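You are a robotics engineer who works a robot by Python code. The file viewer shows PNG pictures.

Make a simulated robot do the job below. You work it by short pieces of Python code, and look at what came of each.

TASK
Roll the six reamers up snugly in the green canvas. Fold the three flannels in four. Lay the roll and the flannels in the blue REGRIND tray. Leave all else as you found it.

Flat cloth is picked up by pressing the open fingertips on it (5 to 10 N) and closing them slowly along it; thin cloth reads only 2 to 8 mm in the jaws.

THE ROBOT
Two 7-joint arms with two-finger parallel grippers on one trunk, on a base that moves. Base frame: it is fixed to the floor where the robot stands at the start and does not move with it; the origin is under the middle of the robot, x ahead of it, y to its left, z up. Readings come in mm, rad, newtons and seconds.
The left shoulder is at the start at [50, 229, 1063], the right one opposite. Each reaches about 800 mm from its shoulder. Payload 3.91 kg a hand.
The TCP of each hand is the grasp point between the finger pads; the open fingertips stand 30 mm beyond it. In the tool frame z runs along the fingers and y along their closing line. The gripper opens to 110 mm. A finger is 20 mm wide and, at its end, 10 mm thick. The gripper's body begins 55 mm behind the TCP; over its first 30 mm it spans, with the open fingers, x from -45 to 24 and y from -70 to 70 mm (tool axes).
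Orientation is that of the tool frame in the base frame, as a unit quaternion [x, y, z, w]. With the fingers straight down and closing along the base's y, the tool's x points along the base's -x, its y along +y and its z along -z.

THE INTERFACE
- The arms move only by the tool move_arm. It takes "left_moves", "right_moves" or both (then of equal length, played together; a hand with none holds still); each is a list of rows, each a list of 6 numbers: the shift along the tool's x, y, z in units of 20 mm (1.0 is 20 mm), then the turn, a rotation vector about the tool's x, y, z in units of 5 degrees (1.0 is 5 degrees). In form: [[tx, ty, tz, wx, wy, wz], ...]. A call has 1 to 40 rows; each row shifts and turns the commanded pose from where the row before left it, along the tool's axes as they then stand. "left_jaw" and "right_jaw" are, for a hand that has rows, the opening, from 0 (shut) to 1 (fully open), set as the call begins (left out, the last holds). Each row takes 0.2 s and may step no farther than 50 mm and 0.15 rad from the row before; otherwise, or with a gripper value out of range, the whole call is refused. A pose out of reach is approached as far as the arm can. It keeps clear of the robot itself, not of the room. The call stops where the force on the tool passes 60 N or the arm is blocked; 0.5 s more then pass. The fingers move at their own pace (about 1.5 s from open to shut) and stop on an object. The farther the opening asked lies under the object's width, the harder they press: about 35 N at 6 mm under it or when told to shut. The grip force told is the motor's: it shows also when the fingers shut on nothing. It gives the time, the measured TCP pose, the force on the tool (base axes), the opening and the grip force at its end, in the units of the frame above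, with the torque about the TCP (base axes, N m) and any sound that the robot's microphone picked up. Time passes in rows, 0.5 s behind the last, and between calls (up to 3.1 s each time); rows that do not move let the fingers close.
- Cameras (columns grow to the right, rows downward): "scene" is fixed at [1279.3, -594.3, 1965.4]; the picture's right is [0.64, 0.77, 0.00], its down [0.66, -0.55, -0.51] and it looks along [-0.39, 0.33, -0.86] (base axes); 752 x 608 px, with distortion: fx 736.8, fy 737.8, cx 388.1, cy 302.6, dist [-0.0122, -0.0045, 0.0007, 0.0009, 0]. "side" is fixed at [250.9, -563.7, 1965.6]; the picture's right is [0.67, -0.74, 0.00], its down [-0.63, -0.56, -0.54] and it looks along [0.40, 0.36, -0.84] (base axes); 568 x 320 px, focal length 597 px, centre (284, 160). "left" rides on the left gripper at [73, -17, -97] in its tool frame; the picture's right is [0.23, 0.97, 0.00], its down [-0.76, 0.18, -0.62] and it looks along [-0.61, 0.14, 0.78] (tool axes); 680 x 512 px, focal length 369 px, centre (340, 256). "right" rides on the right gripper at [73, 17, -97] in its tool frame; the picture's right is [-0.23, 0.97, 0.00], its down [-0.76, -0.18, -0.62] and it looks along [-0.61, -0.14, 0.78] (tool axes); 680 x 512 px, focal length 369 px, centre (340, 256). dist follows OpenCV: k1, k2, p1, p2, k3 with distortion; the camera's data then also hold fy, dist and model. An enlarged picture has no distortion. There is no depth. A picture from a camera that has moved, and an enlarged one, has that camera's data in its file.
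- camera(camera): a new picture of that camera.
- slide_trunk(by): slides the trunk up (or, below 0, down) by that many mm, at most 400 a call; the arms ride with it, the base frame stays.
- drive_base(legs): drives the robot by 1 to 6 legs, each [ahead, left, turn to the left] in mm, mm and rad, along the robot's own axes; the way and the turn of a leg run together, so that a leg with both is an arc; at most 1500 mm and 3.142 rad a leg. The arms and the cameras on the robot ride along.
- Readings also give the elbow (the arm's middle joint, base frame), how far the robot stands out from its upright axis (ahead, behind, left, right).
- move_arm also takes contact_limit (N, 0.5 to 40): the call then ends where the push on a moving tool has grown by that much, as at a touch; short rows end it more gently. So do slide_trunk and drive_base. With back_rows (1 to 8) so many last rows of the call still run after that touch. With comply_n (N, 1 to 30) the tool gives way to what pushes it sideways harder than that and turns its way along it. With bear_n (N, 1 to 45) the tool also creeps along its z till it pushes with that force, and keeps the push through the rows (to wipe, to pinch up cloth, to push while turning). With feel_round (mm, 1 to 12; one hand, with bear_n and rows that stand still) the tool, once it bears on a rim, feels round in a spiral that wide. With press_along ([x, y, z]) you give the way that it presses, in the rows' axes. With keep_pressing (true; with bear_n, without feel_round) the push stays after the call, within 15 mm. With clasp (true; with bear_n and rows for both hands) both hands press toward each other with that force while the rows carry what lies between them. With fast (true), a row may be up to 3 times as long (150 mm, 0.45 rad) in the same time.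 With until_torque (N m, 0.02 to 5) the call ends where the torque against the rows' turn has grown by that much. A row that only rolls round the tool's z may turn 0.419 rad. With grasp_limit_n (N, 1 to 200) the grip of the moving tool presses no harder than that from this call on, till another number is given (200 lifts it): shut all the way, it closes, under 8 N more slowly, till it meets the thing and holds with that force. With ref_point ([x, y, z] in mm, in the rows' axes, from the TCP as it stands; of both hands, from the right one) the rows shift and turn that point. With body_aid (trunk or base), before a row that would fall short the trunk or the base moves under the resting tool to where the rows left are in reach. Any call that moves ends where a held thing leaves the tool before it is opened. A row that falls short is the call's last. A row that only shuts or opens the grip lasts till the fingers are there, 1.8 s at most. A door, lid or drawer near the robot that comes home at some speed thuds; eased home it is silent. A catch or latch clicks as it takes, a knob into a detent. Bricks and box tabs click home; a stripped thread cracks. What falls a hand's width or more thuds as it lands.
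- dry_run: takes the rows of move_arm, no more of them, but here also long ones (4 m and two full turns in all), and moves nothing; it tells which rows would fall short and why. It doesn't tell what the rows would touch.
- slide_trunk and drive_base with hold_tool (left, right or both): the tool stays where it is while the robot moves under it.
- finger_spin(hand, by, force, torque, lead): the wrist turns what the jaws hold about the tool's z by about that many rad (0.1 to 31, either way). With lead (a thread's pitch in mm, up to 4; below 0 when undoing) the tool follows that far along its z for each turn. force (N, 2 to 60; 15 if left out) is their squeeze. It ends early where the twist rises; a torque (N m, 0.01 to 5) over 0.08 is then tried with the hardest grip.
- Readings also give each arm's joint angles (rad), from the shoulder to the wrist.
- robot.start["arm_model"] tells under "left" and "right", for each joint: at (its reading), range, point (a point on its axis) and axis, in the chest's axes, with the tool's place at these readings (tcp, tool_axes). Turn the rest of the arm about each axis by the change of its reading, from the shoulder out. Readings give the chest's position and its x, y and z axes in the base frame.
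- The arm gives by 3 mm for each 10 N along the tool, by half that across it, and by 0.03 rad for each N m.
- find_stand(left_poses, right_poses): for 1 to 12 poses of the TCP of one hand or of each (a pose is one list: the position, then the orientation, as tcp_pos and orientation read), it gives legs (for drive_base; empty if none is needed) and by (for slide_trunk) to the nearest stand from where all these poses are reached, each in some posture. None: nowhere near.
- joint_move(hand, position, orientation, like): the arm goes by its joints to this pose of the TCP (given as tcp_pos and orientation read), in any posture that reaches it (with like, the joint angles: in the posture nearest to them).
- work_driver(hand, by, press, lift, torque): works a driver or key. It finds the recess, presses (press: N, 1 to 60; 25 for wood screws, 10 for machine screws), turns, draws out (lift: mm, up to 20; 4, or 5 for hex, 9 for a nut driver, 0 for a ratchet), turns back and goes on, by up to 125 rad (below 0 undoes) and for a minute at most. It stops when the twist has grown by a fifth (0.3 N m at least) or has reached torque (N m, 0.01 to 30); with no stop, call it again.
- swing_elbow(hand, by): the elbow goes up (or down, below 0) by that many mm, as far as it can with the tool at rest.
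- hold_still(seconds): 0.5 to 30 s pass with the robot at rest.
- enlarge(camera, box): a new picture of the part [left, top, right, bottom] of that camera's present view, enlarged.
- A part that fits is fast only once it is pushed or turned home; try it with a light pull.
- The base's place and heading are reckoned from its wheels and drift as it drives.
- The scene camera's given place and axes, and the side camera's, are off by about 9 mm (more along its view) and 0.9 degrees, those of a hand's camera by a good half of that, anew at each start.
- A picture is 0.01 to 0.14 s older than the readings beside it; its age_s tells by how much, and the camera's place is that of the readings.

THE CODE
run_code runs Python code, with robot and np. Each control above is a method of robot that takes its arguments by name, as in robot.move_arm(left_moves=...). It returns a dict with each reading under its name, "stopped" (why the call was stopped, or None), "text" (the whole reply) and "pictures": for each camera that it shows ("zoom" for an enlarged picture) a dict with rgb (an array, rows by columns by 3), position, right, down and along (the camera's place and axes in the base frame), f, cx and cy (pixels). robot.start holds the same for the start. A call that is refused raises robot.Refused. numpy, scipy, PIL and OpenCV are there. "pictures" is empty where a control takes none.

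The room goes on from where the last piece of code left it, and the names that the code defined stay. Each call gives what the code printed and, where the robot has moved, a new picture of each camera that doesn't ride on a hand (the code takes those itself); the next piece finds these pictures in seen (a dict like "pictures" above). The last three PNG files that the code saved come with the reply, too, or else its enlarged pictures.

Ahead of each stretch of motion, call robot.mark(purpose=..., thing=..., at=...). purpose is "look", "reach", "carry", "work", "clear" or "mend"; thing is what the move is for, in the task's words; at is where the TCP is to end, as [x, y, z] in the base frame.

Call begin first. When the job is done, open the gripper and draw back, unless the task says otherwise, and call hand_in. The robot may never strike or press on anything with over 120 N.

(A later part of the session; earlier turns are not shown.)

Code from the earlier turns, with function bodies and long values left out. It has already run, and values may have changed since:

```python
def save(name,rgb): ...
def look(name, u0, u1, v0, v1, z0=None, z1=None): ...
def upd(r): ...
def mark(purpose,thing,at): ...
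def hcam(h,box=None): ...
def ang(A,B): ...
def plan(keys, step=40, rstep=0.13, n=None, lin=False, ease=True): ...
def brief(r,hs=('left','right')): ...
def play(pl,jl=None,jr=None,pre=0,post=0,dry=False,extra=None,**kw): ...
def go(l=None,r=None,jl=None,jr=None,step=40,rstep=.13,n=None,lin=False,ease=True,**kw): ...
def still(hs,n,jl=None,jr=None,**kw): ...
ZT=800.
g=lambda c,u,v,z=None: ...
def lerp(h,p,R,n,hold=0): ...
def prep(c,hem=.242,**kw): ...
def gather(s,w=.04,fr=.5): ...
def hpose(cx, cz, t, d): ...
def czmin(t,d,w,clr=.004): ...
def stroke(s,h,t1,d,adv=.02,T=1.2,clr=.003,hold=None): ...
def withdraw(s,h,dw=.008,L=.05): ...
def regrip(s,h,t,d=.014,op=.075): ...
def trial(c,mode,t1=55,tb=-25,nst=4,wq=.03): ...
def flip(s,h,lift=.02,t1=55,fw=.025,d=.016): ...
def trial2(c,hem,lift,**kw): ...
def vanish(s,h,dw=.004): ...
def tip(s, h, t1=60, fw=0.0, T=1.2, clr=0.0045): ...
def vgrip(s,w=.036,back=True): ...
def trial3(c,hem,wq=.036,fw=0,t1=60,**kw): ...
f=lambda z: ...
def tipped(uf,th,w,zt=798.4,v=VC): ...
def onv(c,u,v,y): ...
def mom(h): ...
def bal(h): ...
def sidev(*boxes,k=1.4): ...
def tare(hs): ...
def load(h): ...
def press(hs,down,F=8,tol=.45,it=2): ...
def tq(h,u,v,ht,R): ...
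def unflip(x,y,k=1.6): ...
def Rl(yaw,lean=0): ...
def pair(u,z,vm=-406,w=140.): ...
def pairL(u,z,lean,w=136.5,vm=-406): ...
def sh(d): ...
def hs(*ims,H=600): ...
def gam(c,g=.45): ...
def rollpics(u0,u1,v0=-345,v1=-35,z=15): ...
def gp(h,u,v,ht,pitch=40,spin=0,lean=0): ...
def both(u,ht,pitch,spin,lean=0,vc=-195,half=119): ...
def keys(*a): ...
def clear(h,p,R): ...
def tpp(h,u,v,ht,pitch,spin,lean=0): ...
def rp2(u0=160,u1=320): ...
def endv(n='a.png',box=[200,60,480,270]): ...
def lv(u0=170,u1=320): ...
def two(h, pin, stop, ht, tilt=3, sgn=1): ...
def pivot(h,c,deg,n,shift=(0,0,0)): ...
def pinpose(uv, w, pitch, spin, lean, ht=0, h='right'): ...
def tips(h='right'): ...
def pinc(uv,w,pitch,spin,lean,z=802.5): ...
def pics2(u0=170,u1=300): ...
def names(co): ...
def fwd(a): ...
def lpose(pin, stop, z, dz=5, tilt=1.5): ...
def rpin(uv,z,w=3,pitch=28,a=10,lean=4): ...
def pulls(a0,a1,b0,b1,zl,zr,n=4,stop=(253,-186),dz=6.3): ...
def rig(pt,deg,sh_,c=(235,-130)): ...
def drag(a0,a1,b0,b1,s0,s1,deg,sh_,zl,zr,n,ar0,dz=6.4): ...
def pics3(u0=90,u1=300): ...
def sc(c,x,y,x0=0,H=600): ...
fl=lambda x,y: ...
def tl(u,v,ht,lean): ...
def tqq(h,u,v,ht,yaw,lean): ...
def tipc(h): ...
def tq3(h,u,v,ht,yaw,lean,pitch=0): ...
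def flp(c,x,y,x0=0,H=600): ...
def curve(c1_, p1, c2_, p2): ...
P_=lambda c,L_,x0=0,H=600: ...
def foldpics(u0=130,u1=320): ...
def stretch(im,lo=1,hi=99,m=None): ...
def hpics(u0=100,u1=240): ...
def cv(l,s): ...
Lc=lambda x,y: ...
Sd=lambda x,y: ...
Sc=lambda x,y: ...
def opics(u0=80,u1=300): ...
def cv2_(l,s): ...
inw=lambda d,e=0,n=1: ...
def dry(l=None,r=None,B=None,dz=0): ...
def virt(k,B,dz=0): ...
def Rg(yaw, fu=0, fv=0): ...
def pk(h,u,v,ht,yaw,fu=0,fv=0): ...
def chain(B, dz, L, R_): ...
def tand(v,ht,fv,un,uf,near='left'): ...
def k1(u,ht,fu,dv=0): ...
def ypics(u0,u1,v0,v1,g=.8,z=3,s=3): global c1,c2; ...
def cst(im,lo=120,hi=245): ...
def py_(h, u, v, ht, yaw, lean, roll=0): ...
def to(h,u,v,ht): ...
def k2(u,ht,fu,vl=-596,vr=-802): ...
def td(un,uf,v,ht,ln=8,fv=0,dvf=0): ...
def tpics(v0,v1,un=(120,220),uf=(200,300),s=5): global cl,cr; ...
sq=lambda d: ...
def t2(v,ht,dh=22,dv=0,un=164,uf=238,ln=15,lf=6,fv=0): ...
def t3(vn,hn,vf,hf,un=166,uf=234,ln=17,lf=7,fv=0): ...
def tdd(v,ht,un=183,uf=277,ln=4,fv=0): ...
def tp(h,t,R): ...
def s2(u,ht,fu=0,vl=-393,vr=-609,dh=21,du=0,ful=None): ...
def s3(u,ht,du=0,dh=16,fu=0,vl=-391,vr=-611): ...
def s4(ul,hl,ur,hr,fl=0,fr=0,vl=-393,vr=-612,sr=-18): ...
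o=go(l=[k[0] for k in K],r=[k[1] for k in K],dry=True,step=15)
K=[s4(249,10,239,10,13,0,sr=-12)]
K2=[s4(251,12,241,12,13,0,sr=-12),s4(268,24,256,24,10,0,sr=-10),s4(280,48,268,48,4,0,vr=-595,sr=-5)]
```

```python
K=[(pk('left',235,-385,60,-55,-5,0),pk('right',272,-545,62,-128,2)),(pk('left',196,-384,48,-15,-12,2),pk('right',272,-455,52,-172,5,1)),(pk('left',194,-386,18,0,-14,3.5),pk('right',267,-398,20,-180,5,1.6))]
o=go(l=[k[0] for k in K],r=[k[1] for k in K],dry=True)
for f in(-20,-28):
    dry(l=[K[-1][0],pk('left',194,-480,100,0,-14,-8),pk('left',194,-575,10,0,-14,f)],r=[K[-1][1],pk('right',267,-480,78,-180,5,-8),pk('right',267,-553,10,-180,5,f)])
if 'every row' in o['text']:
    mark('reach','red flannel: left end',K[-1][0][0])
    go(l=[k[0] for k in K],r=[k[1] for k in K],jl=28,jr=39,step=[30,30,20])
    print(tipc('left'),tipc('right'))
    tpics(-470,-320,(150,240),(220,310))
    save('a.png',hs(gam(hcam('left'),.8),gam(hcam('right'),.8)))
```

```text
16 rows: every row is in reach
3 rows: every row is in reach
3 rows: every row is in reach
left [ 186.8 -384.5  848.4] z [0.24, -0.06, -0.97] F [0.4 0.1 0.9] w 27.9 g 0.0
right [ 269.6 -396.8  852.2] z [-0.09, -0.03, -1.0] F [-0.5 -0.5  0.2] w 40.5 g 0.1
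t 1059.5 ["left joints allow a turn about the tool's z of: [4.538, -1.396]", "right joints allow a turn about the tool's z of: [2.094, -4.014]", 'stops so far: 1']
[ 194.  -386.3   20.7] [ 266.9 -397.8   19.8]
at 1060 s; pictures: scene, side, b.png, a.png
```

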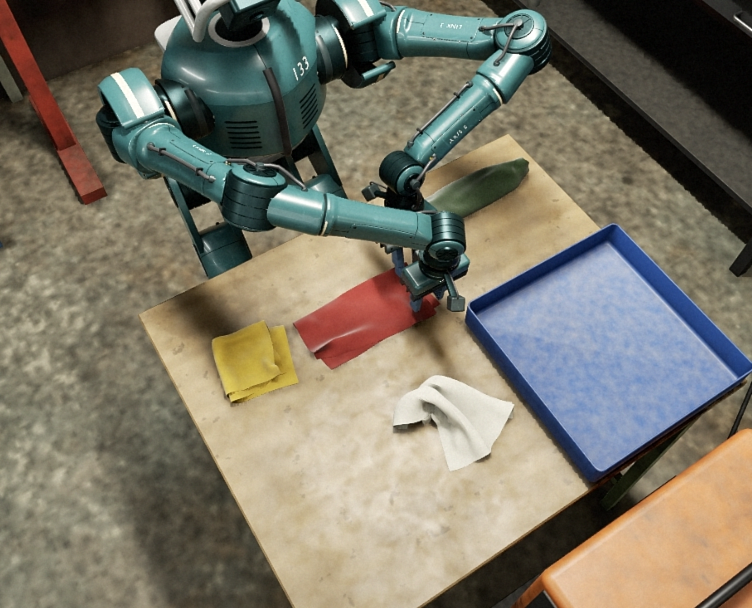

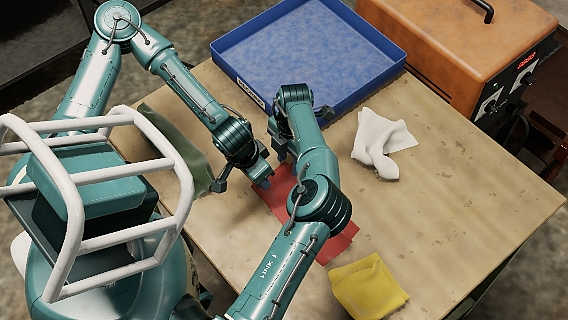

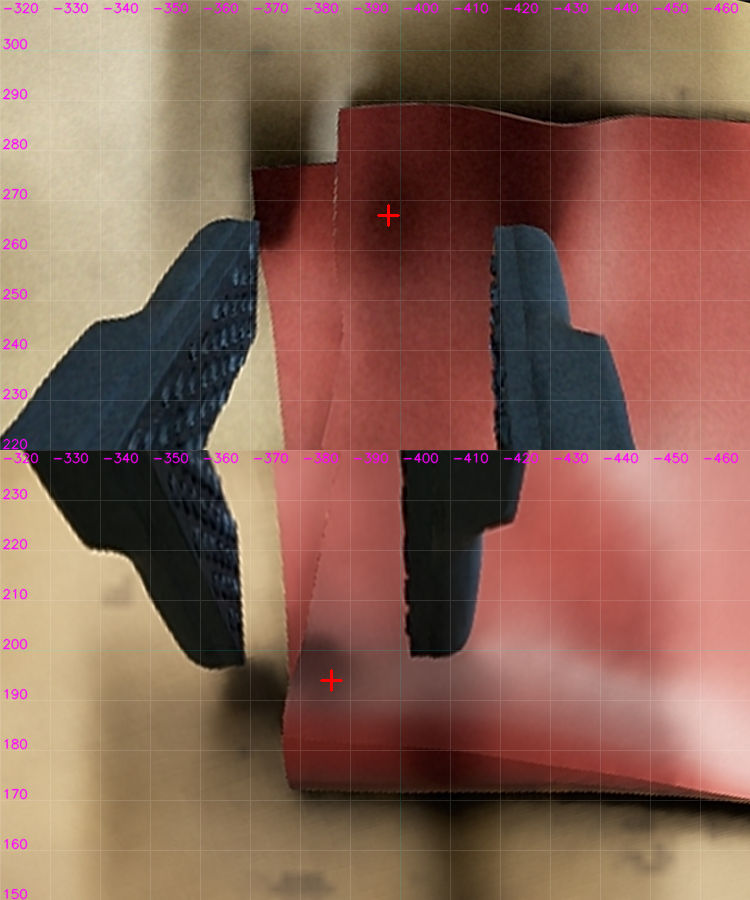

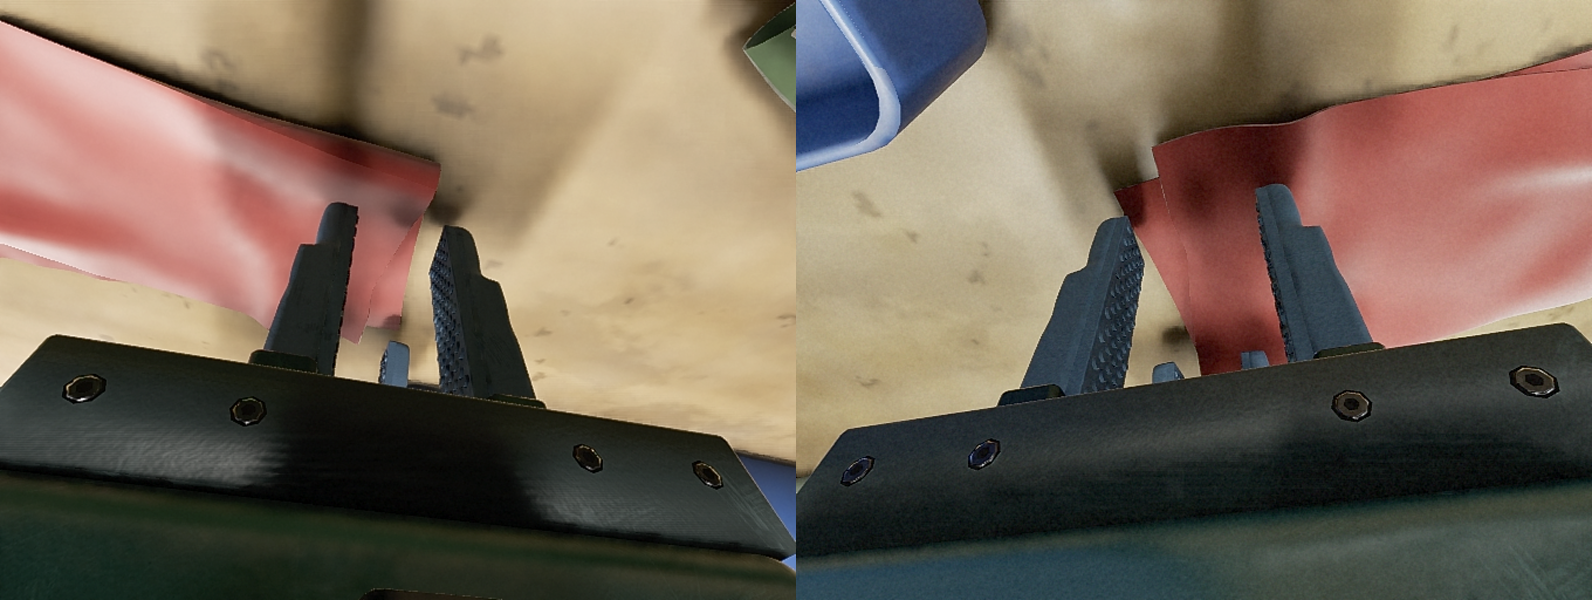

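```python
Kl=[pk('left',190.5,-388,6,0,-14,4)];Kr=[pk('right',264.5,-397.3,6,-180,5,2.0)]
go(l=Kl,r=Kr,n=2)
press(['left','right'],5,F=7.5,it=0)
print(tipc('left'),tipc('right'))
save('a.png',hs(gam(hcam('left',[230,130,480,300]),.7),gam(hcam('right',[230,110,500,290]),.7)))
```

```text
left [ 183.1 -386.3  836.6] z [0.24, -0.07, -0.97] F [0.4 0.4 0.7] w 27.9 g 0.0
right [ 267.2 -395.8  840. ] z [-0.09, -0.03, -1.0] F [-0.2 -0.3  0.4] w 40.5 g 0.1
t 1060.3 ["left joints allow a turn about the tool's z of: [3.142, -1.396]", "right joints allow a turn about the tool's z of: [2.094, -4.014]", 'stops so far: 1']
left [ 185.7 -386.6  830.3] z [0.25, -0.07, -0.97] F [0.  2.4 8.8] w 27.9 g 0.1
right [ 266.5 -395.7  834.4] z [-0.08, -0.03, -1.0] F [0.1 0.4 6.3] w 37.8 g 0.1
t 1061.5 ["left joints allow a turn about the tool's z of: [3.142, -1.396]", "right joints allow a turn about the tool's z of: [2.094, -4.014]", 'stops so far: 1']
left balance 0.12 N 8.0 corr 0
right balance 0.72 N 5.9 corr 0.18
[ 193.  -388.6    2.7] [ 264.2 -396.6    2. ]
at 1062 s; pictures: scene, side, a.png
```

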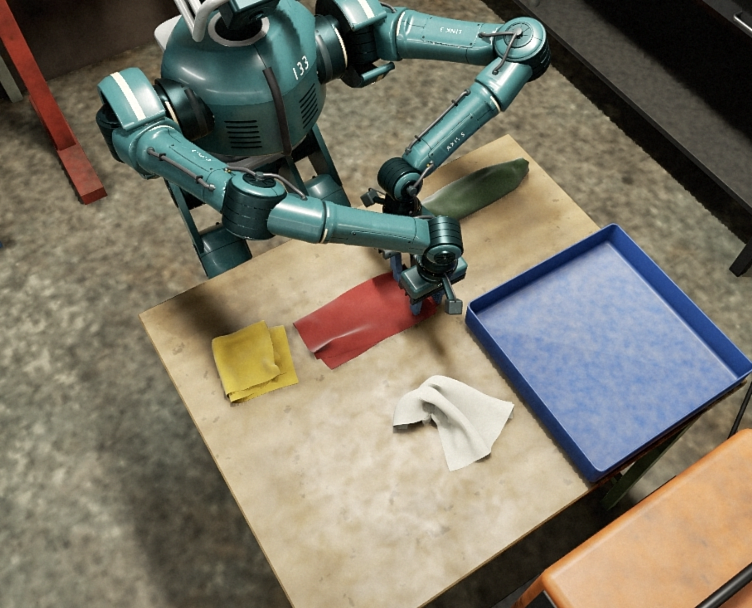

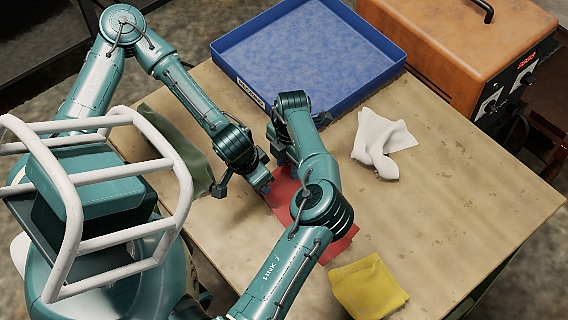

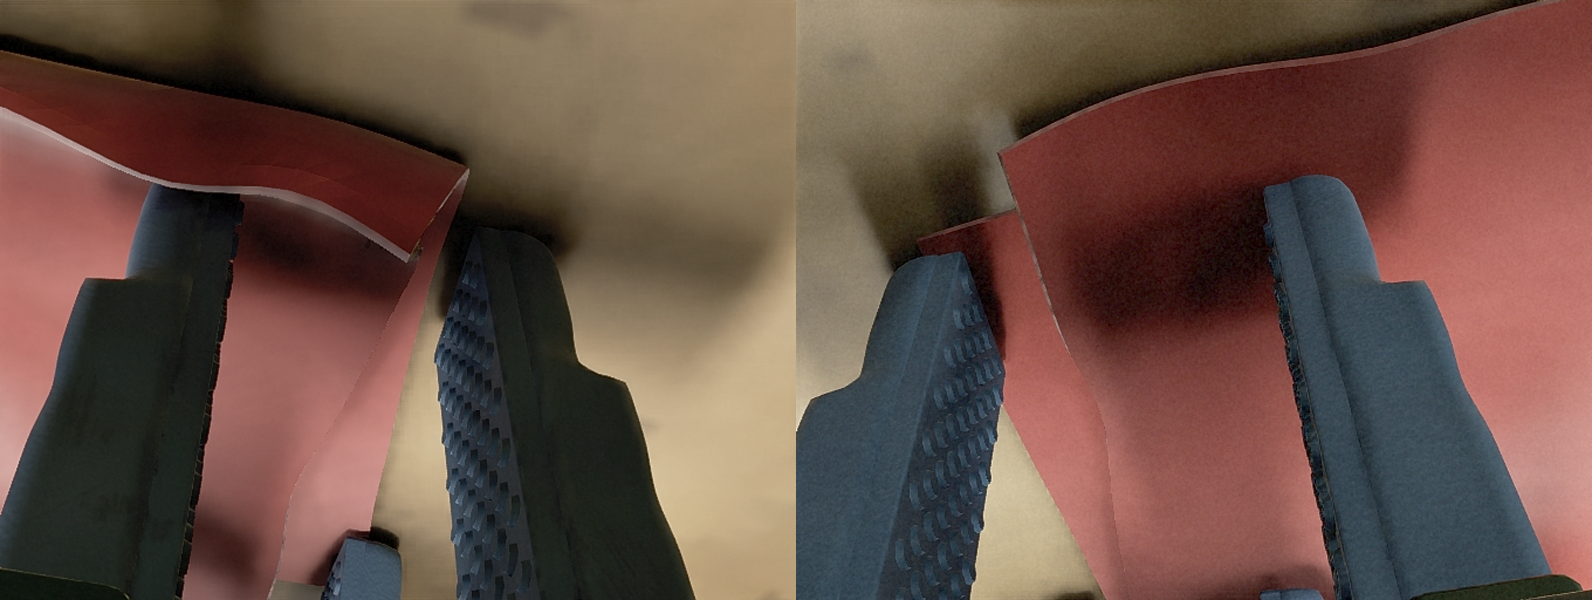

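```python
r=upd(robot.move_arm(left_moves=[[0,0,0,.15,0,0],[0,0,0,.2,0,0]]+[[0]*6]*5,right_moves=[[0]*6]*7,left_jaw=0,right_jaw=0,bear_n=7.5));brief(r,['left','right'])
print(tipc('left'),tipc('right'))
ypics(140,320,-650,-350,.7)
save('b.png',hs(gam(hcam('left',[230,130,480,300]),.7),gam(hcam('right',[230,110,500,290]),.7)))
```

```text
left [ 185.8 -387.6  832.4] z [0.25, -0.1, -0.96] F [1.5 0.6 9. ] w 5.4 g 35.6
right [ 266.  -397.   834.9] z [-0.09, -0.03, -1.0] F [-1.4 -1.8  7.5] w 3.9 g 11.9
t 1063.1 ["left joints allow a turn about the tool's z of: [3.142, -1.396]", "right joints allow a turn about the tool's z of: [2.094, -4.014]", 'stops so far: 1']
[ 193.4 -390.5    4.9] [ 263.4 -398.     2.5]
at 1063 s; pictures: scene, side, a.png, c.png, b.png
```

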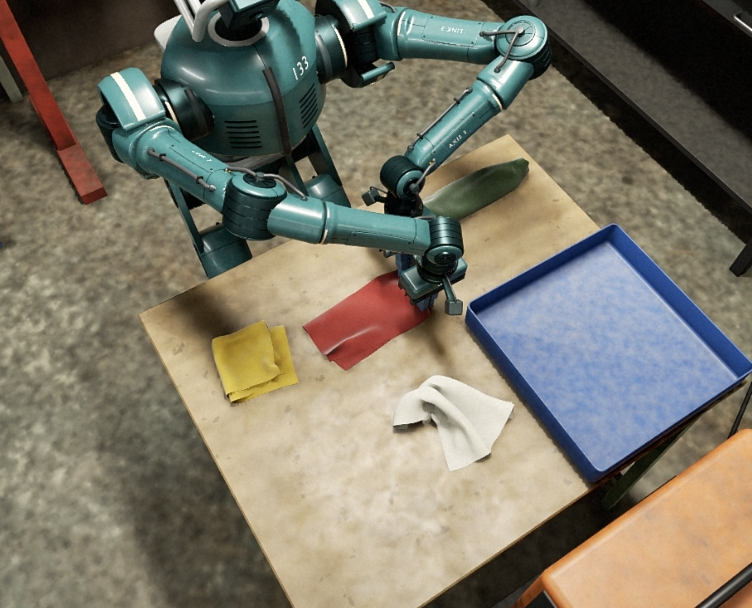

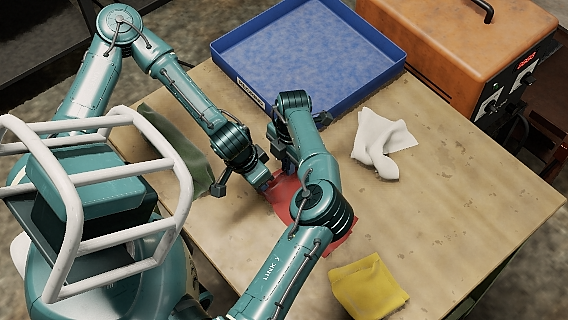

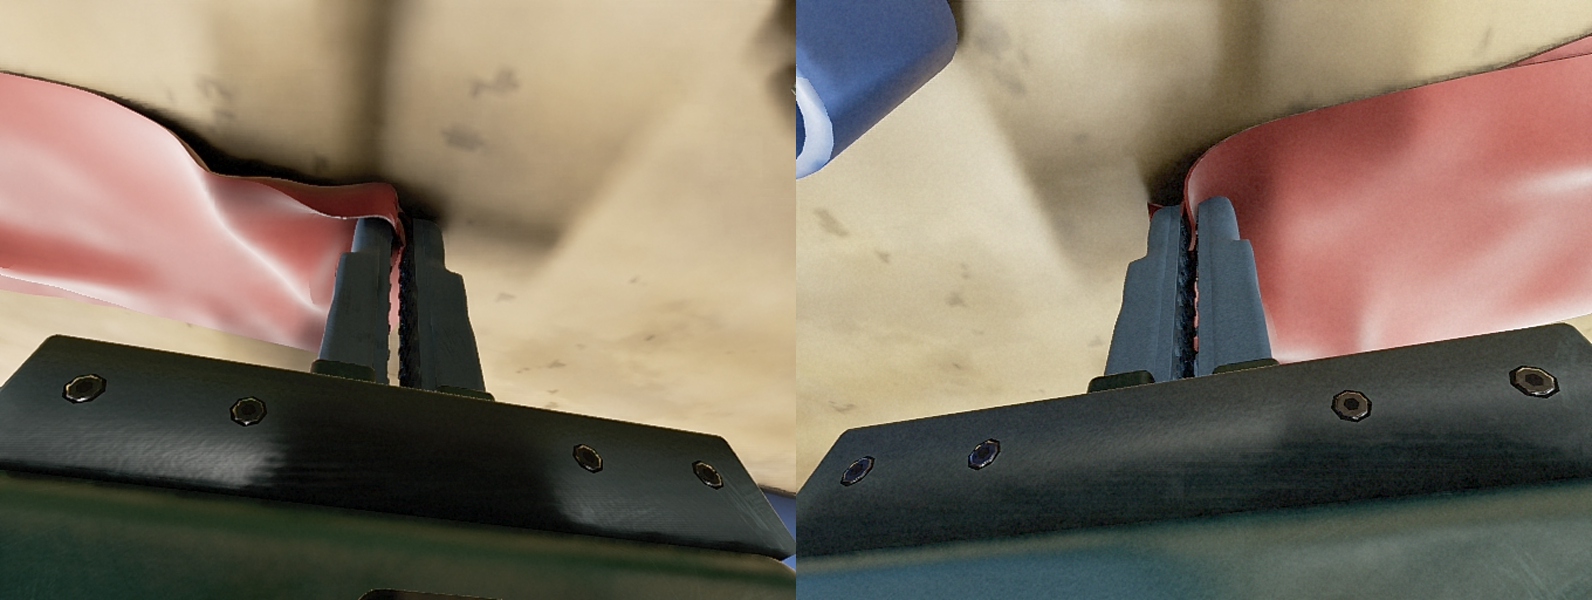

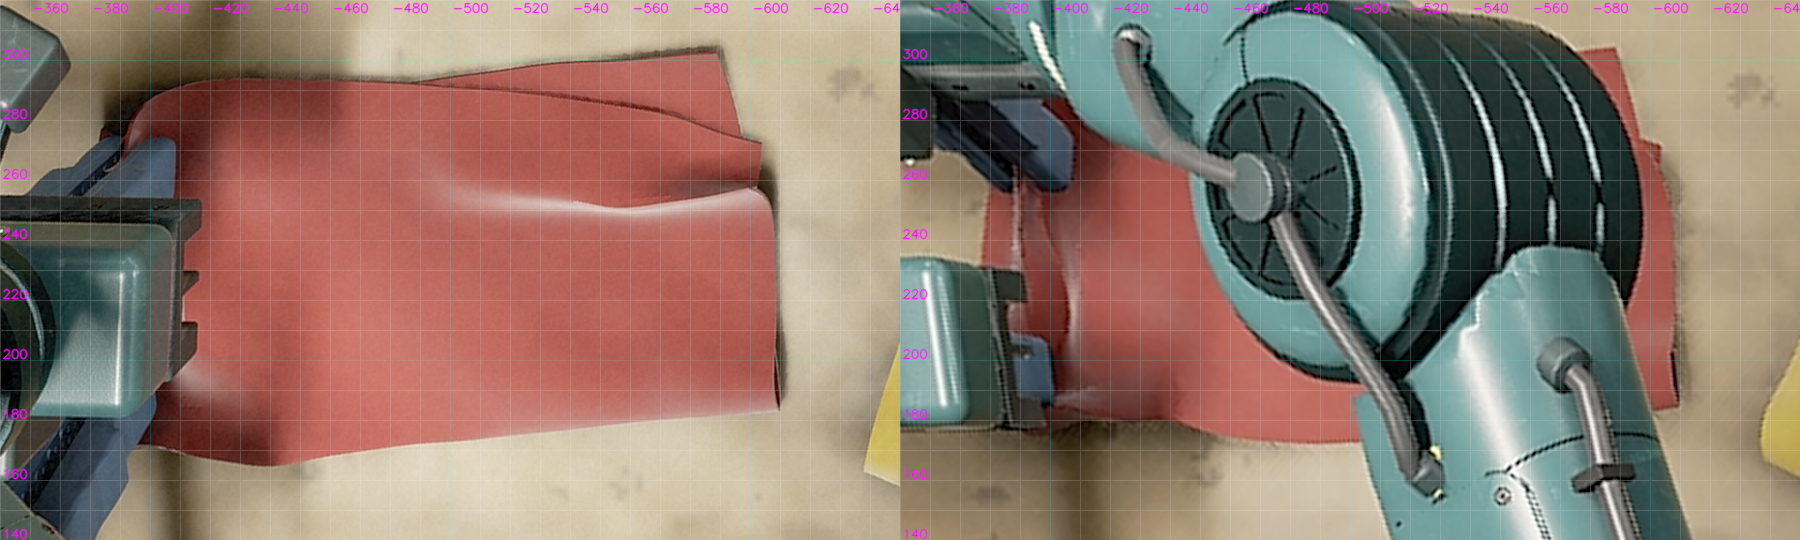

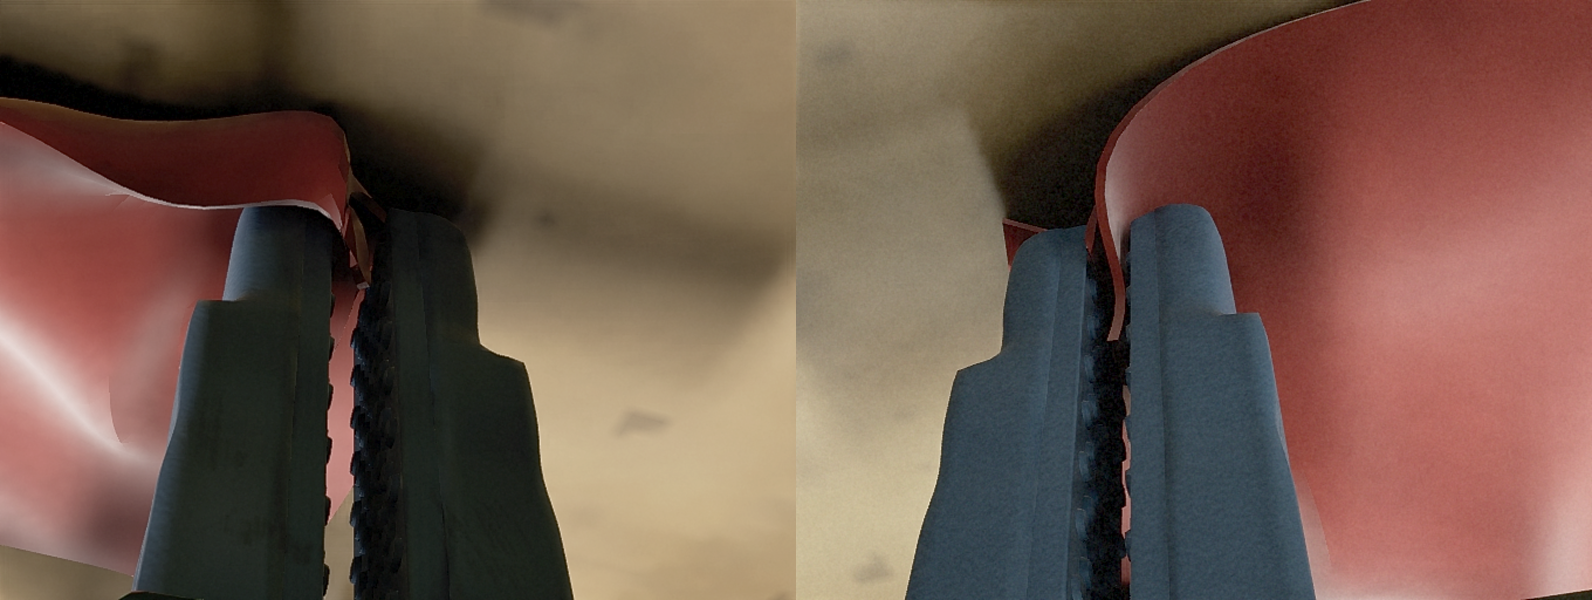

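```python
print(r['text'])
def f2(vn,hn,un,vf,hf,uf,fv): return tp('left',(un,vn,hn),Rg(2,-14,fv)),tp('right',(uf,vf,hf),Rg(-178,5,fv))
K=[f2(-395,35,194,-406,24,264,3),f2(-425,76,195,-434,57,265,-3),f2(-480,100,198,-478,78,267,-10),f2(-535,84,200,-520,66,269,-18),f2(-568,48,202,-546,40,271,-25),f2(-577,24,203,-553,21,272,-27)]
o=go(l=[k[0] for k in K],r=[k[1] for k in K],dry=True,step=14)
```

```text
time_s: 1063.1
left_tcp_pos: [682.2, -47.2, 832.4]
left_orientation: [0.055, 0.989, -0.056, 0.125]
left_wrist_force: [1.6, 0.4, 9.0]
left_mean force: [1.55, 0.65, 9.21]
left_moment: [-0.07, -0.07, -0.03]
left_gripper_width: 5.4
left_grip_force: 35.6
left_joint angles: [1.868, 0.63, -2.082, 2.166, 1.311, -1.052, 1.588]
left_elbow: [618.0, 253.0, 1133.0]
right_tcp_pos: [761.0, -65.2, 834.9]
right_orientation: [0.997, -0.052, -0.045, 0.014]
right_wrist_force: [-1.6, -1.6, 7.5]
right_mean force: [-1.45, -1.62, 7.85]
right_moment: [-0.02, 0.06, 0.02]
right_gripper_width: 3.9
right_grip_force: 11.9
right_joint angles: [1.761, -0.229, -2.079, 0.983, -1.023, 1.311, 1.065]
right_elbow: [605.0, -288.0, 1112.0]
left joints allow a turn about the tool's z of: [3.142, -1.396]
right joints allow a turn about the tool's z of: [2.094, -4.014]
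trunk travel left (down, up): [-285.0, 218.0]
robot x, y, heading: [277.2, -110.5, -0.1]
stands out: [590.0, 300.0, 460.0, 300.0]
chest position: [275.7, -112.3, 1066.0]
chest axes: [[0.9947, -0.1024, 0.0011], [0.1024, 0.9947, 0.0003], [-0.0011, -0.0002, 1.0]]
stops so far: 1
24 rows: every row is in reach
at 1063 s; pictures: scene, side
```

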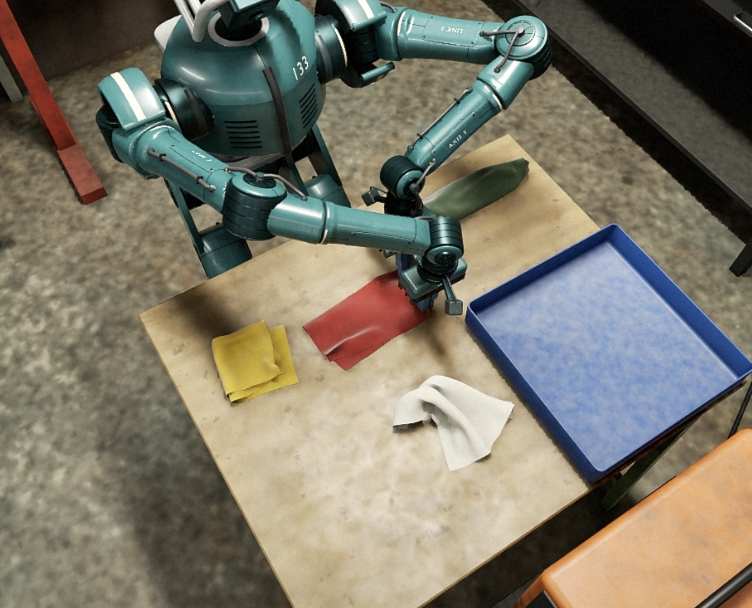

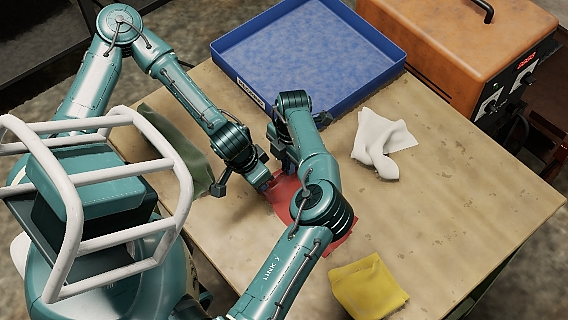

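```python
K=[tuple((p+[0,0,3],R) for p,R in k) for k in K]
mark('work','red flannel',K[-1][0][0])
go(l=[k[0] for k in K],r=[k[1] for k in K],step=14)
print(tipc('left'),tipc('right'))
ypics(140,320,-680,-420,.7)
tpics(-640,-440,(150,240),(230,320))
```

```text
left [ 195.1 -589.3  848.2] z [0.23, 0.45, -0.87] F [2.  1.1 1.7] w 2.1 g 35.1
right [ 274.1 -566.4  849.2] z [-0.08, 0.45, -0.89] F [-2.4 -0.9  0.2] w 3.6 g 10.5
t 1068.3 ["left joints allow a turn about the tool's z of: [2.967, -1.396]", "right joints allow a turn about the tool's z of: [2.618, -3.84]", 'stops so far: 1']
[ 202.  -575.9   23.6] [ 271.8 -552.9   20. ]
at 1068 s; pictures: scene, side, a.png, c.png, b.png
```

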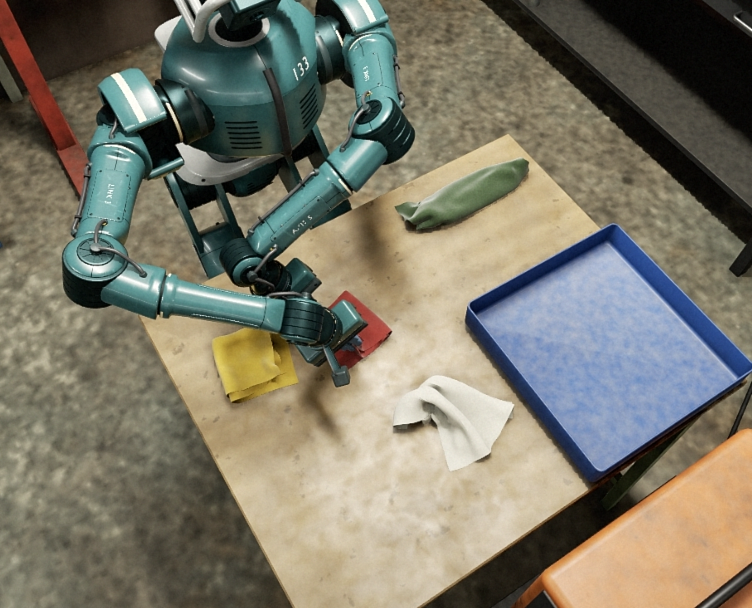

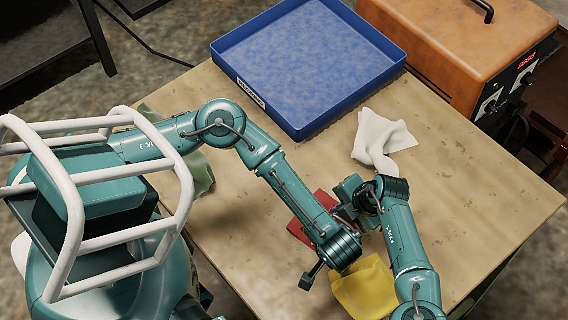

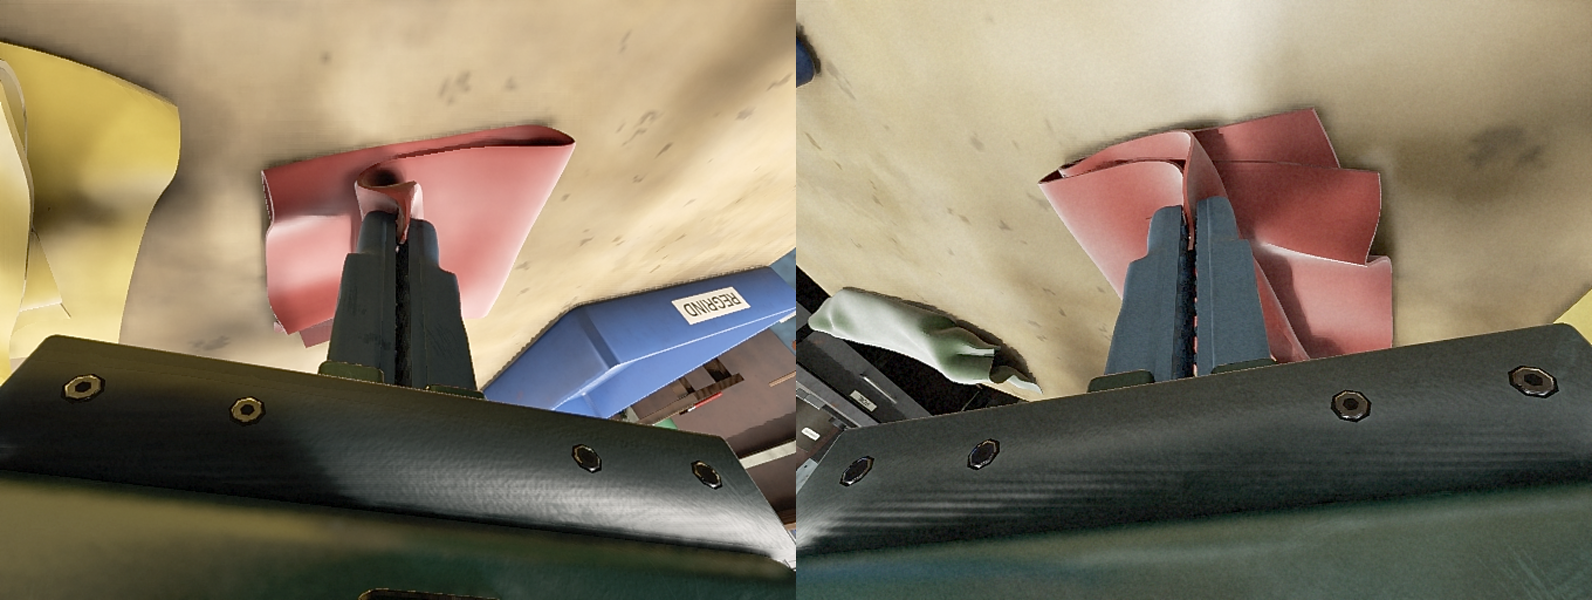

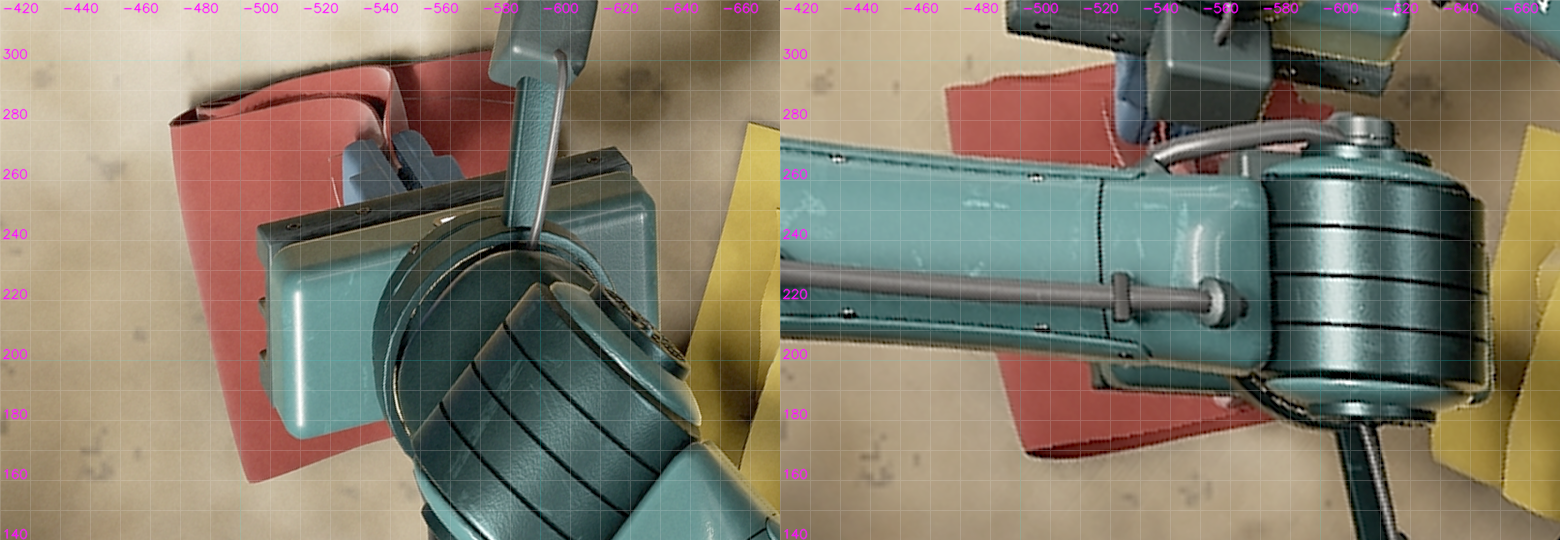

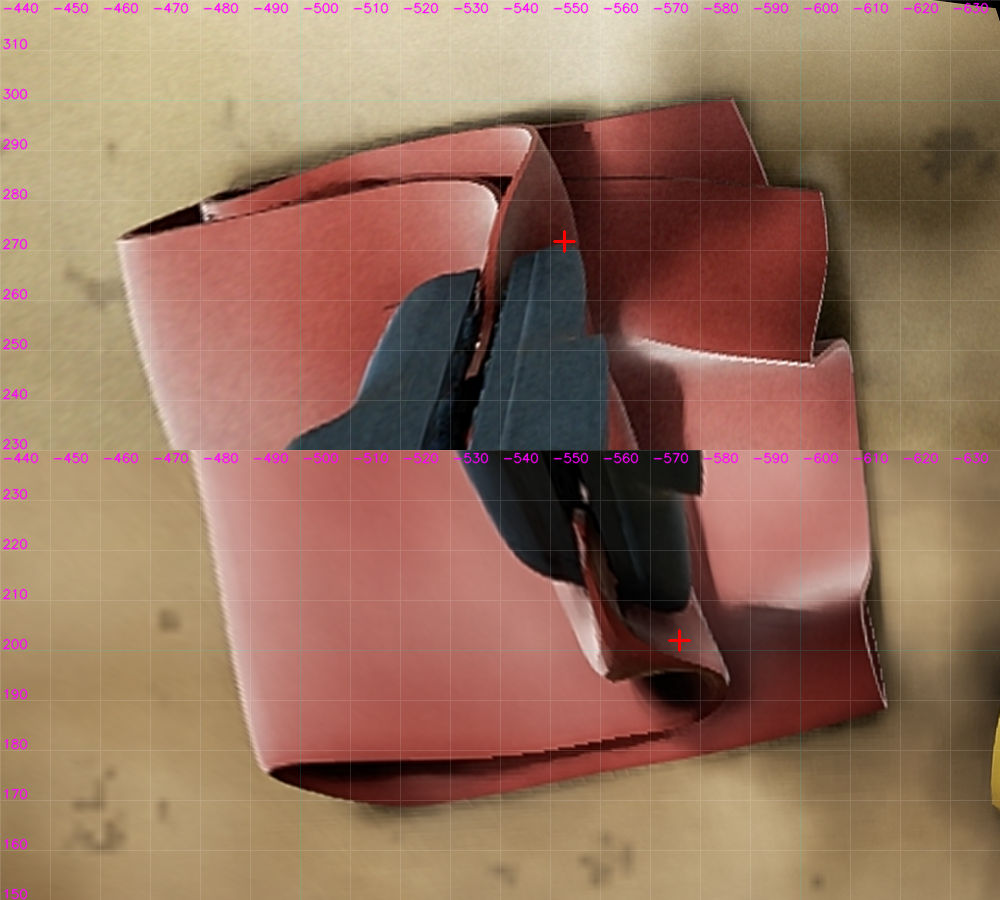

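```python
K=[f2(-579,21,203,-555,22,272,-29),f2(-580,22,203,-555,25,272,-29)]
mark('clear','red flannel',K[-1][0][0])
go(l=[k[0] for k in K],r=[k[1] for k in K],n=3,jl=30,jr=36)
print(tipc('left'),tipc('right'))
save('a.png',hs(gam(hcam('left',[180,80,520,320]),.7),gam(hcam('right',[180,70,540,320]),.7)))
c1=look('scene',160,310,-630,-470,ZT,ZT+30);c2=look('side',160,310,-630,-470,ZT,ZT+30);save('b.png',hs(gam(c1,.7),gam(c2,.7)))
```

```text
left [ 195.9 -594.9  845.5] z [0.23, 0.49, -0.84] F [0.1 0.5 0.9] w 30.0 g 0.0
right [ 274.7 -569.9  854.4] z [-0.09, 0.49, -0.87] F [-0.3 -0.2  0.3] w 35.4 g 0.0
t 1069.3 ["left joints allow a turn about the tool's z of: [2.967, -1.396]", "right joints allow a turn about the tool's z of: [2.793, -3.84]", 'stops so far: 1']
[ 202.7 -580.3   21.6] [ 272.1 -555.3   25.8]
at 1069 s; pictures: scene, side, a.png, b.png
```

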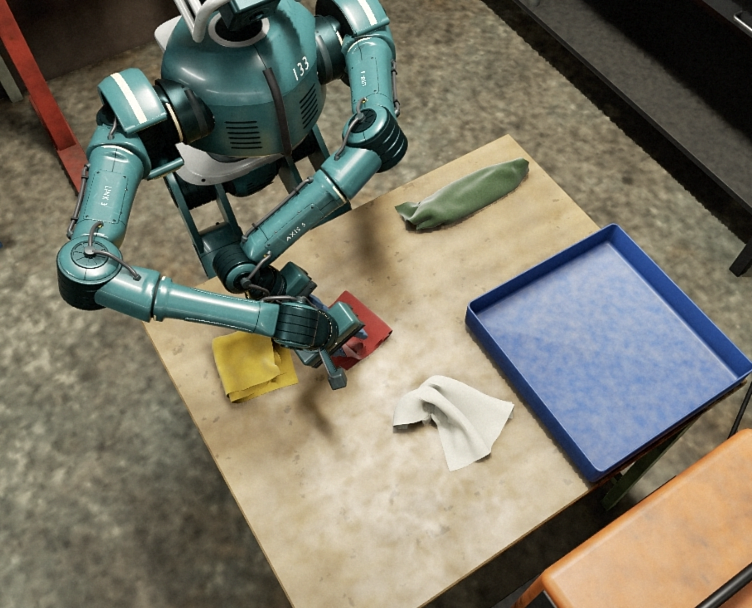

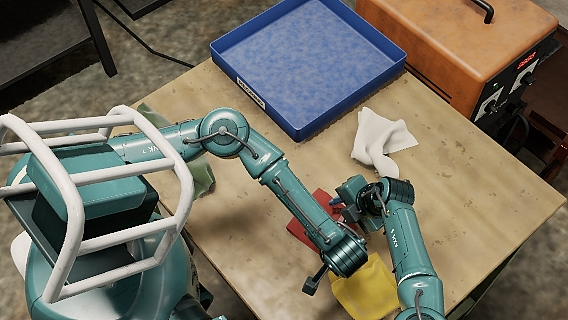

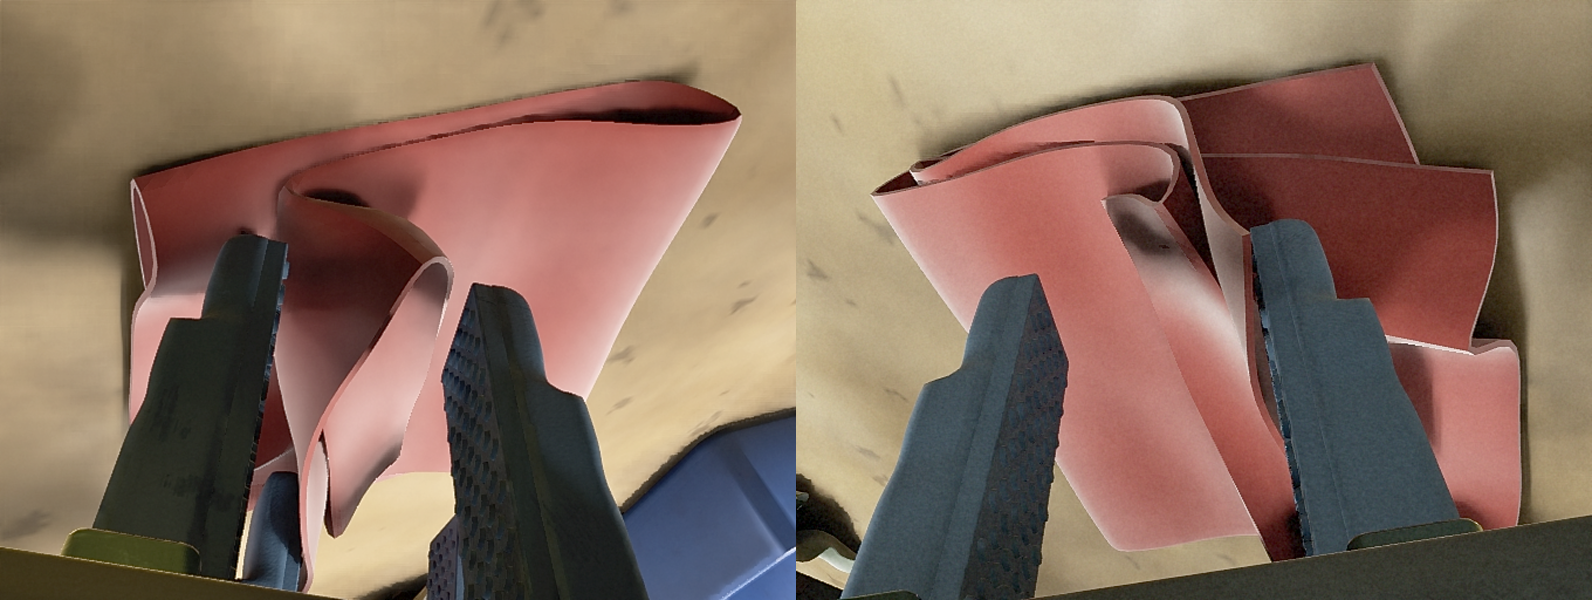

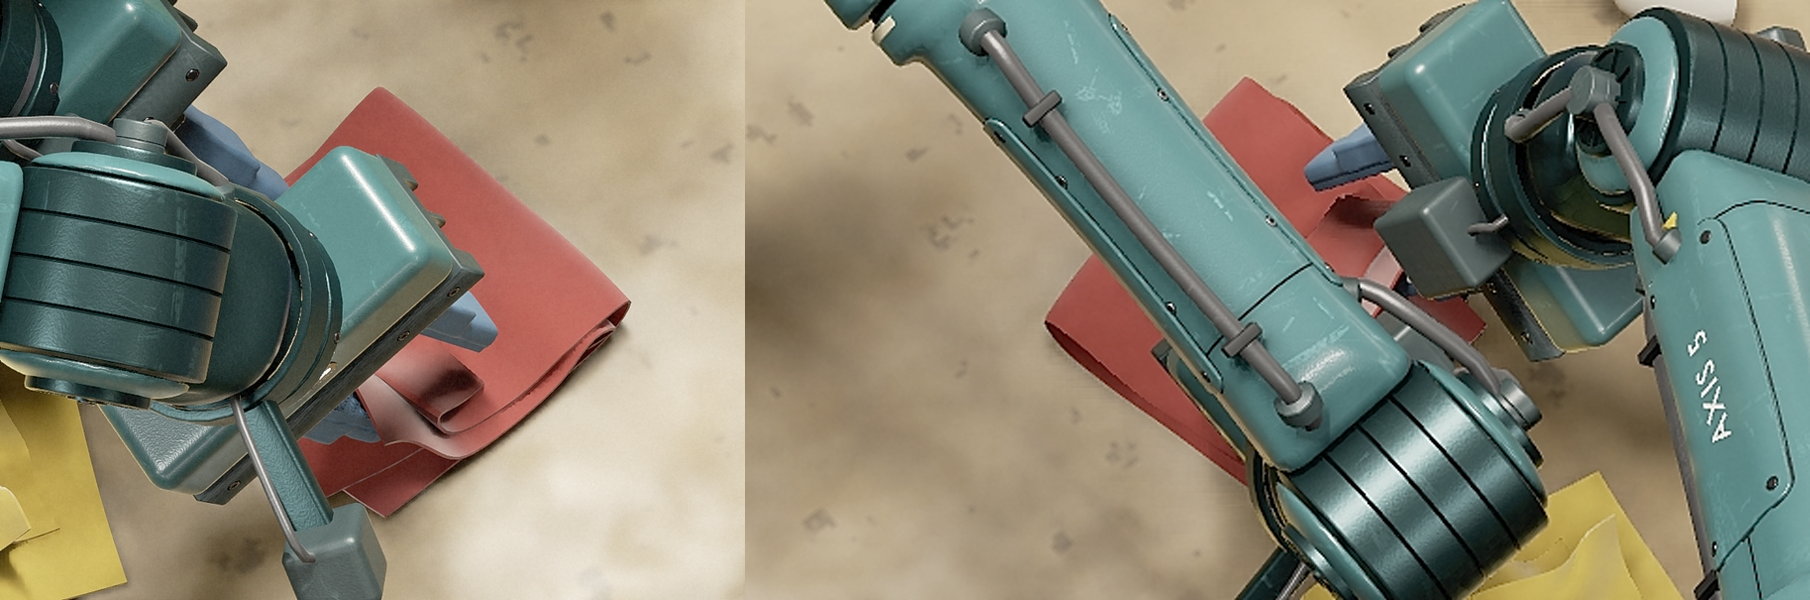

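```python
K=[f2(-575,22,203,-549,22,272,-10),f2(-574,16,203,-548,12.5,272,8),f2(-592,18,203,-568,14,272,8),f2(-612,23,204,-593,21,273,4)]
o=go(l=[k[0] for k in K],r=[k[1] for k in K],dry=True,step=8)
if 'every row' in o['text']:
    mark('work','red flannel',K[-1][0][0])
    go(l=[k[0] for k in K],r=[k[1] for k in K],step=[8,6,8,8],jl=38,jr=46)
    print(tipc('left'),tipc('right'))
    save('a.png',hs(gam(hcam('left',[180,80,560,330]),.7),gam(hcam('right',[130,70,540,330]),.7)))
    c1=look('scene',160,310,-630,-470,ZT,ZT+30);c2=look('side',160,310,-630,-470,ZT,ZT+30);save('b.png',hs(gam(c1,.7),gam(c2,.7)))
```

```text
13 rows: every row is in reach
left [ 196.9 -609.8  850.8] z [0.24, -0.07, -0.97] F [0.2 0.6 0.7] w 38.1 g 0.0
right [ 275.6 -590.1  853.2] z [-0.09, -0.07, -0.99] F [-0.5 -0.3  0.2] w 45.6 g 0.1
t 1072.4 ["left joints allow a turn about the tool's z of: [2.967, -1.222]", "right joints allow a turn about the tool's z of: [2.269, -4.014]", 'stops so far: 1']
[ 204.2 -612.    23.2] [ 273.  -592.1   20.9]
at 1072 s; pictures: scene, side, a.png, b.png
```

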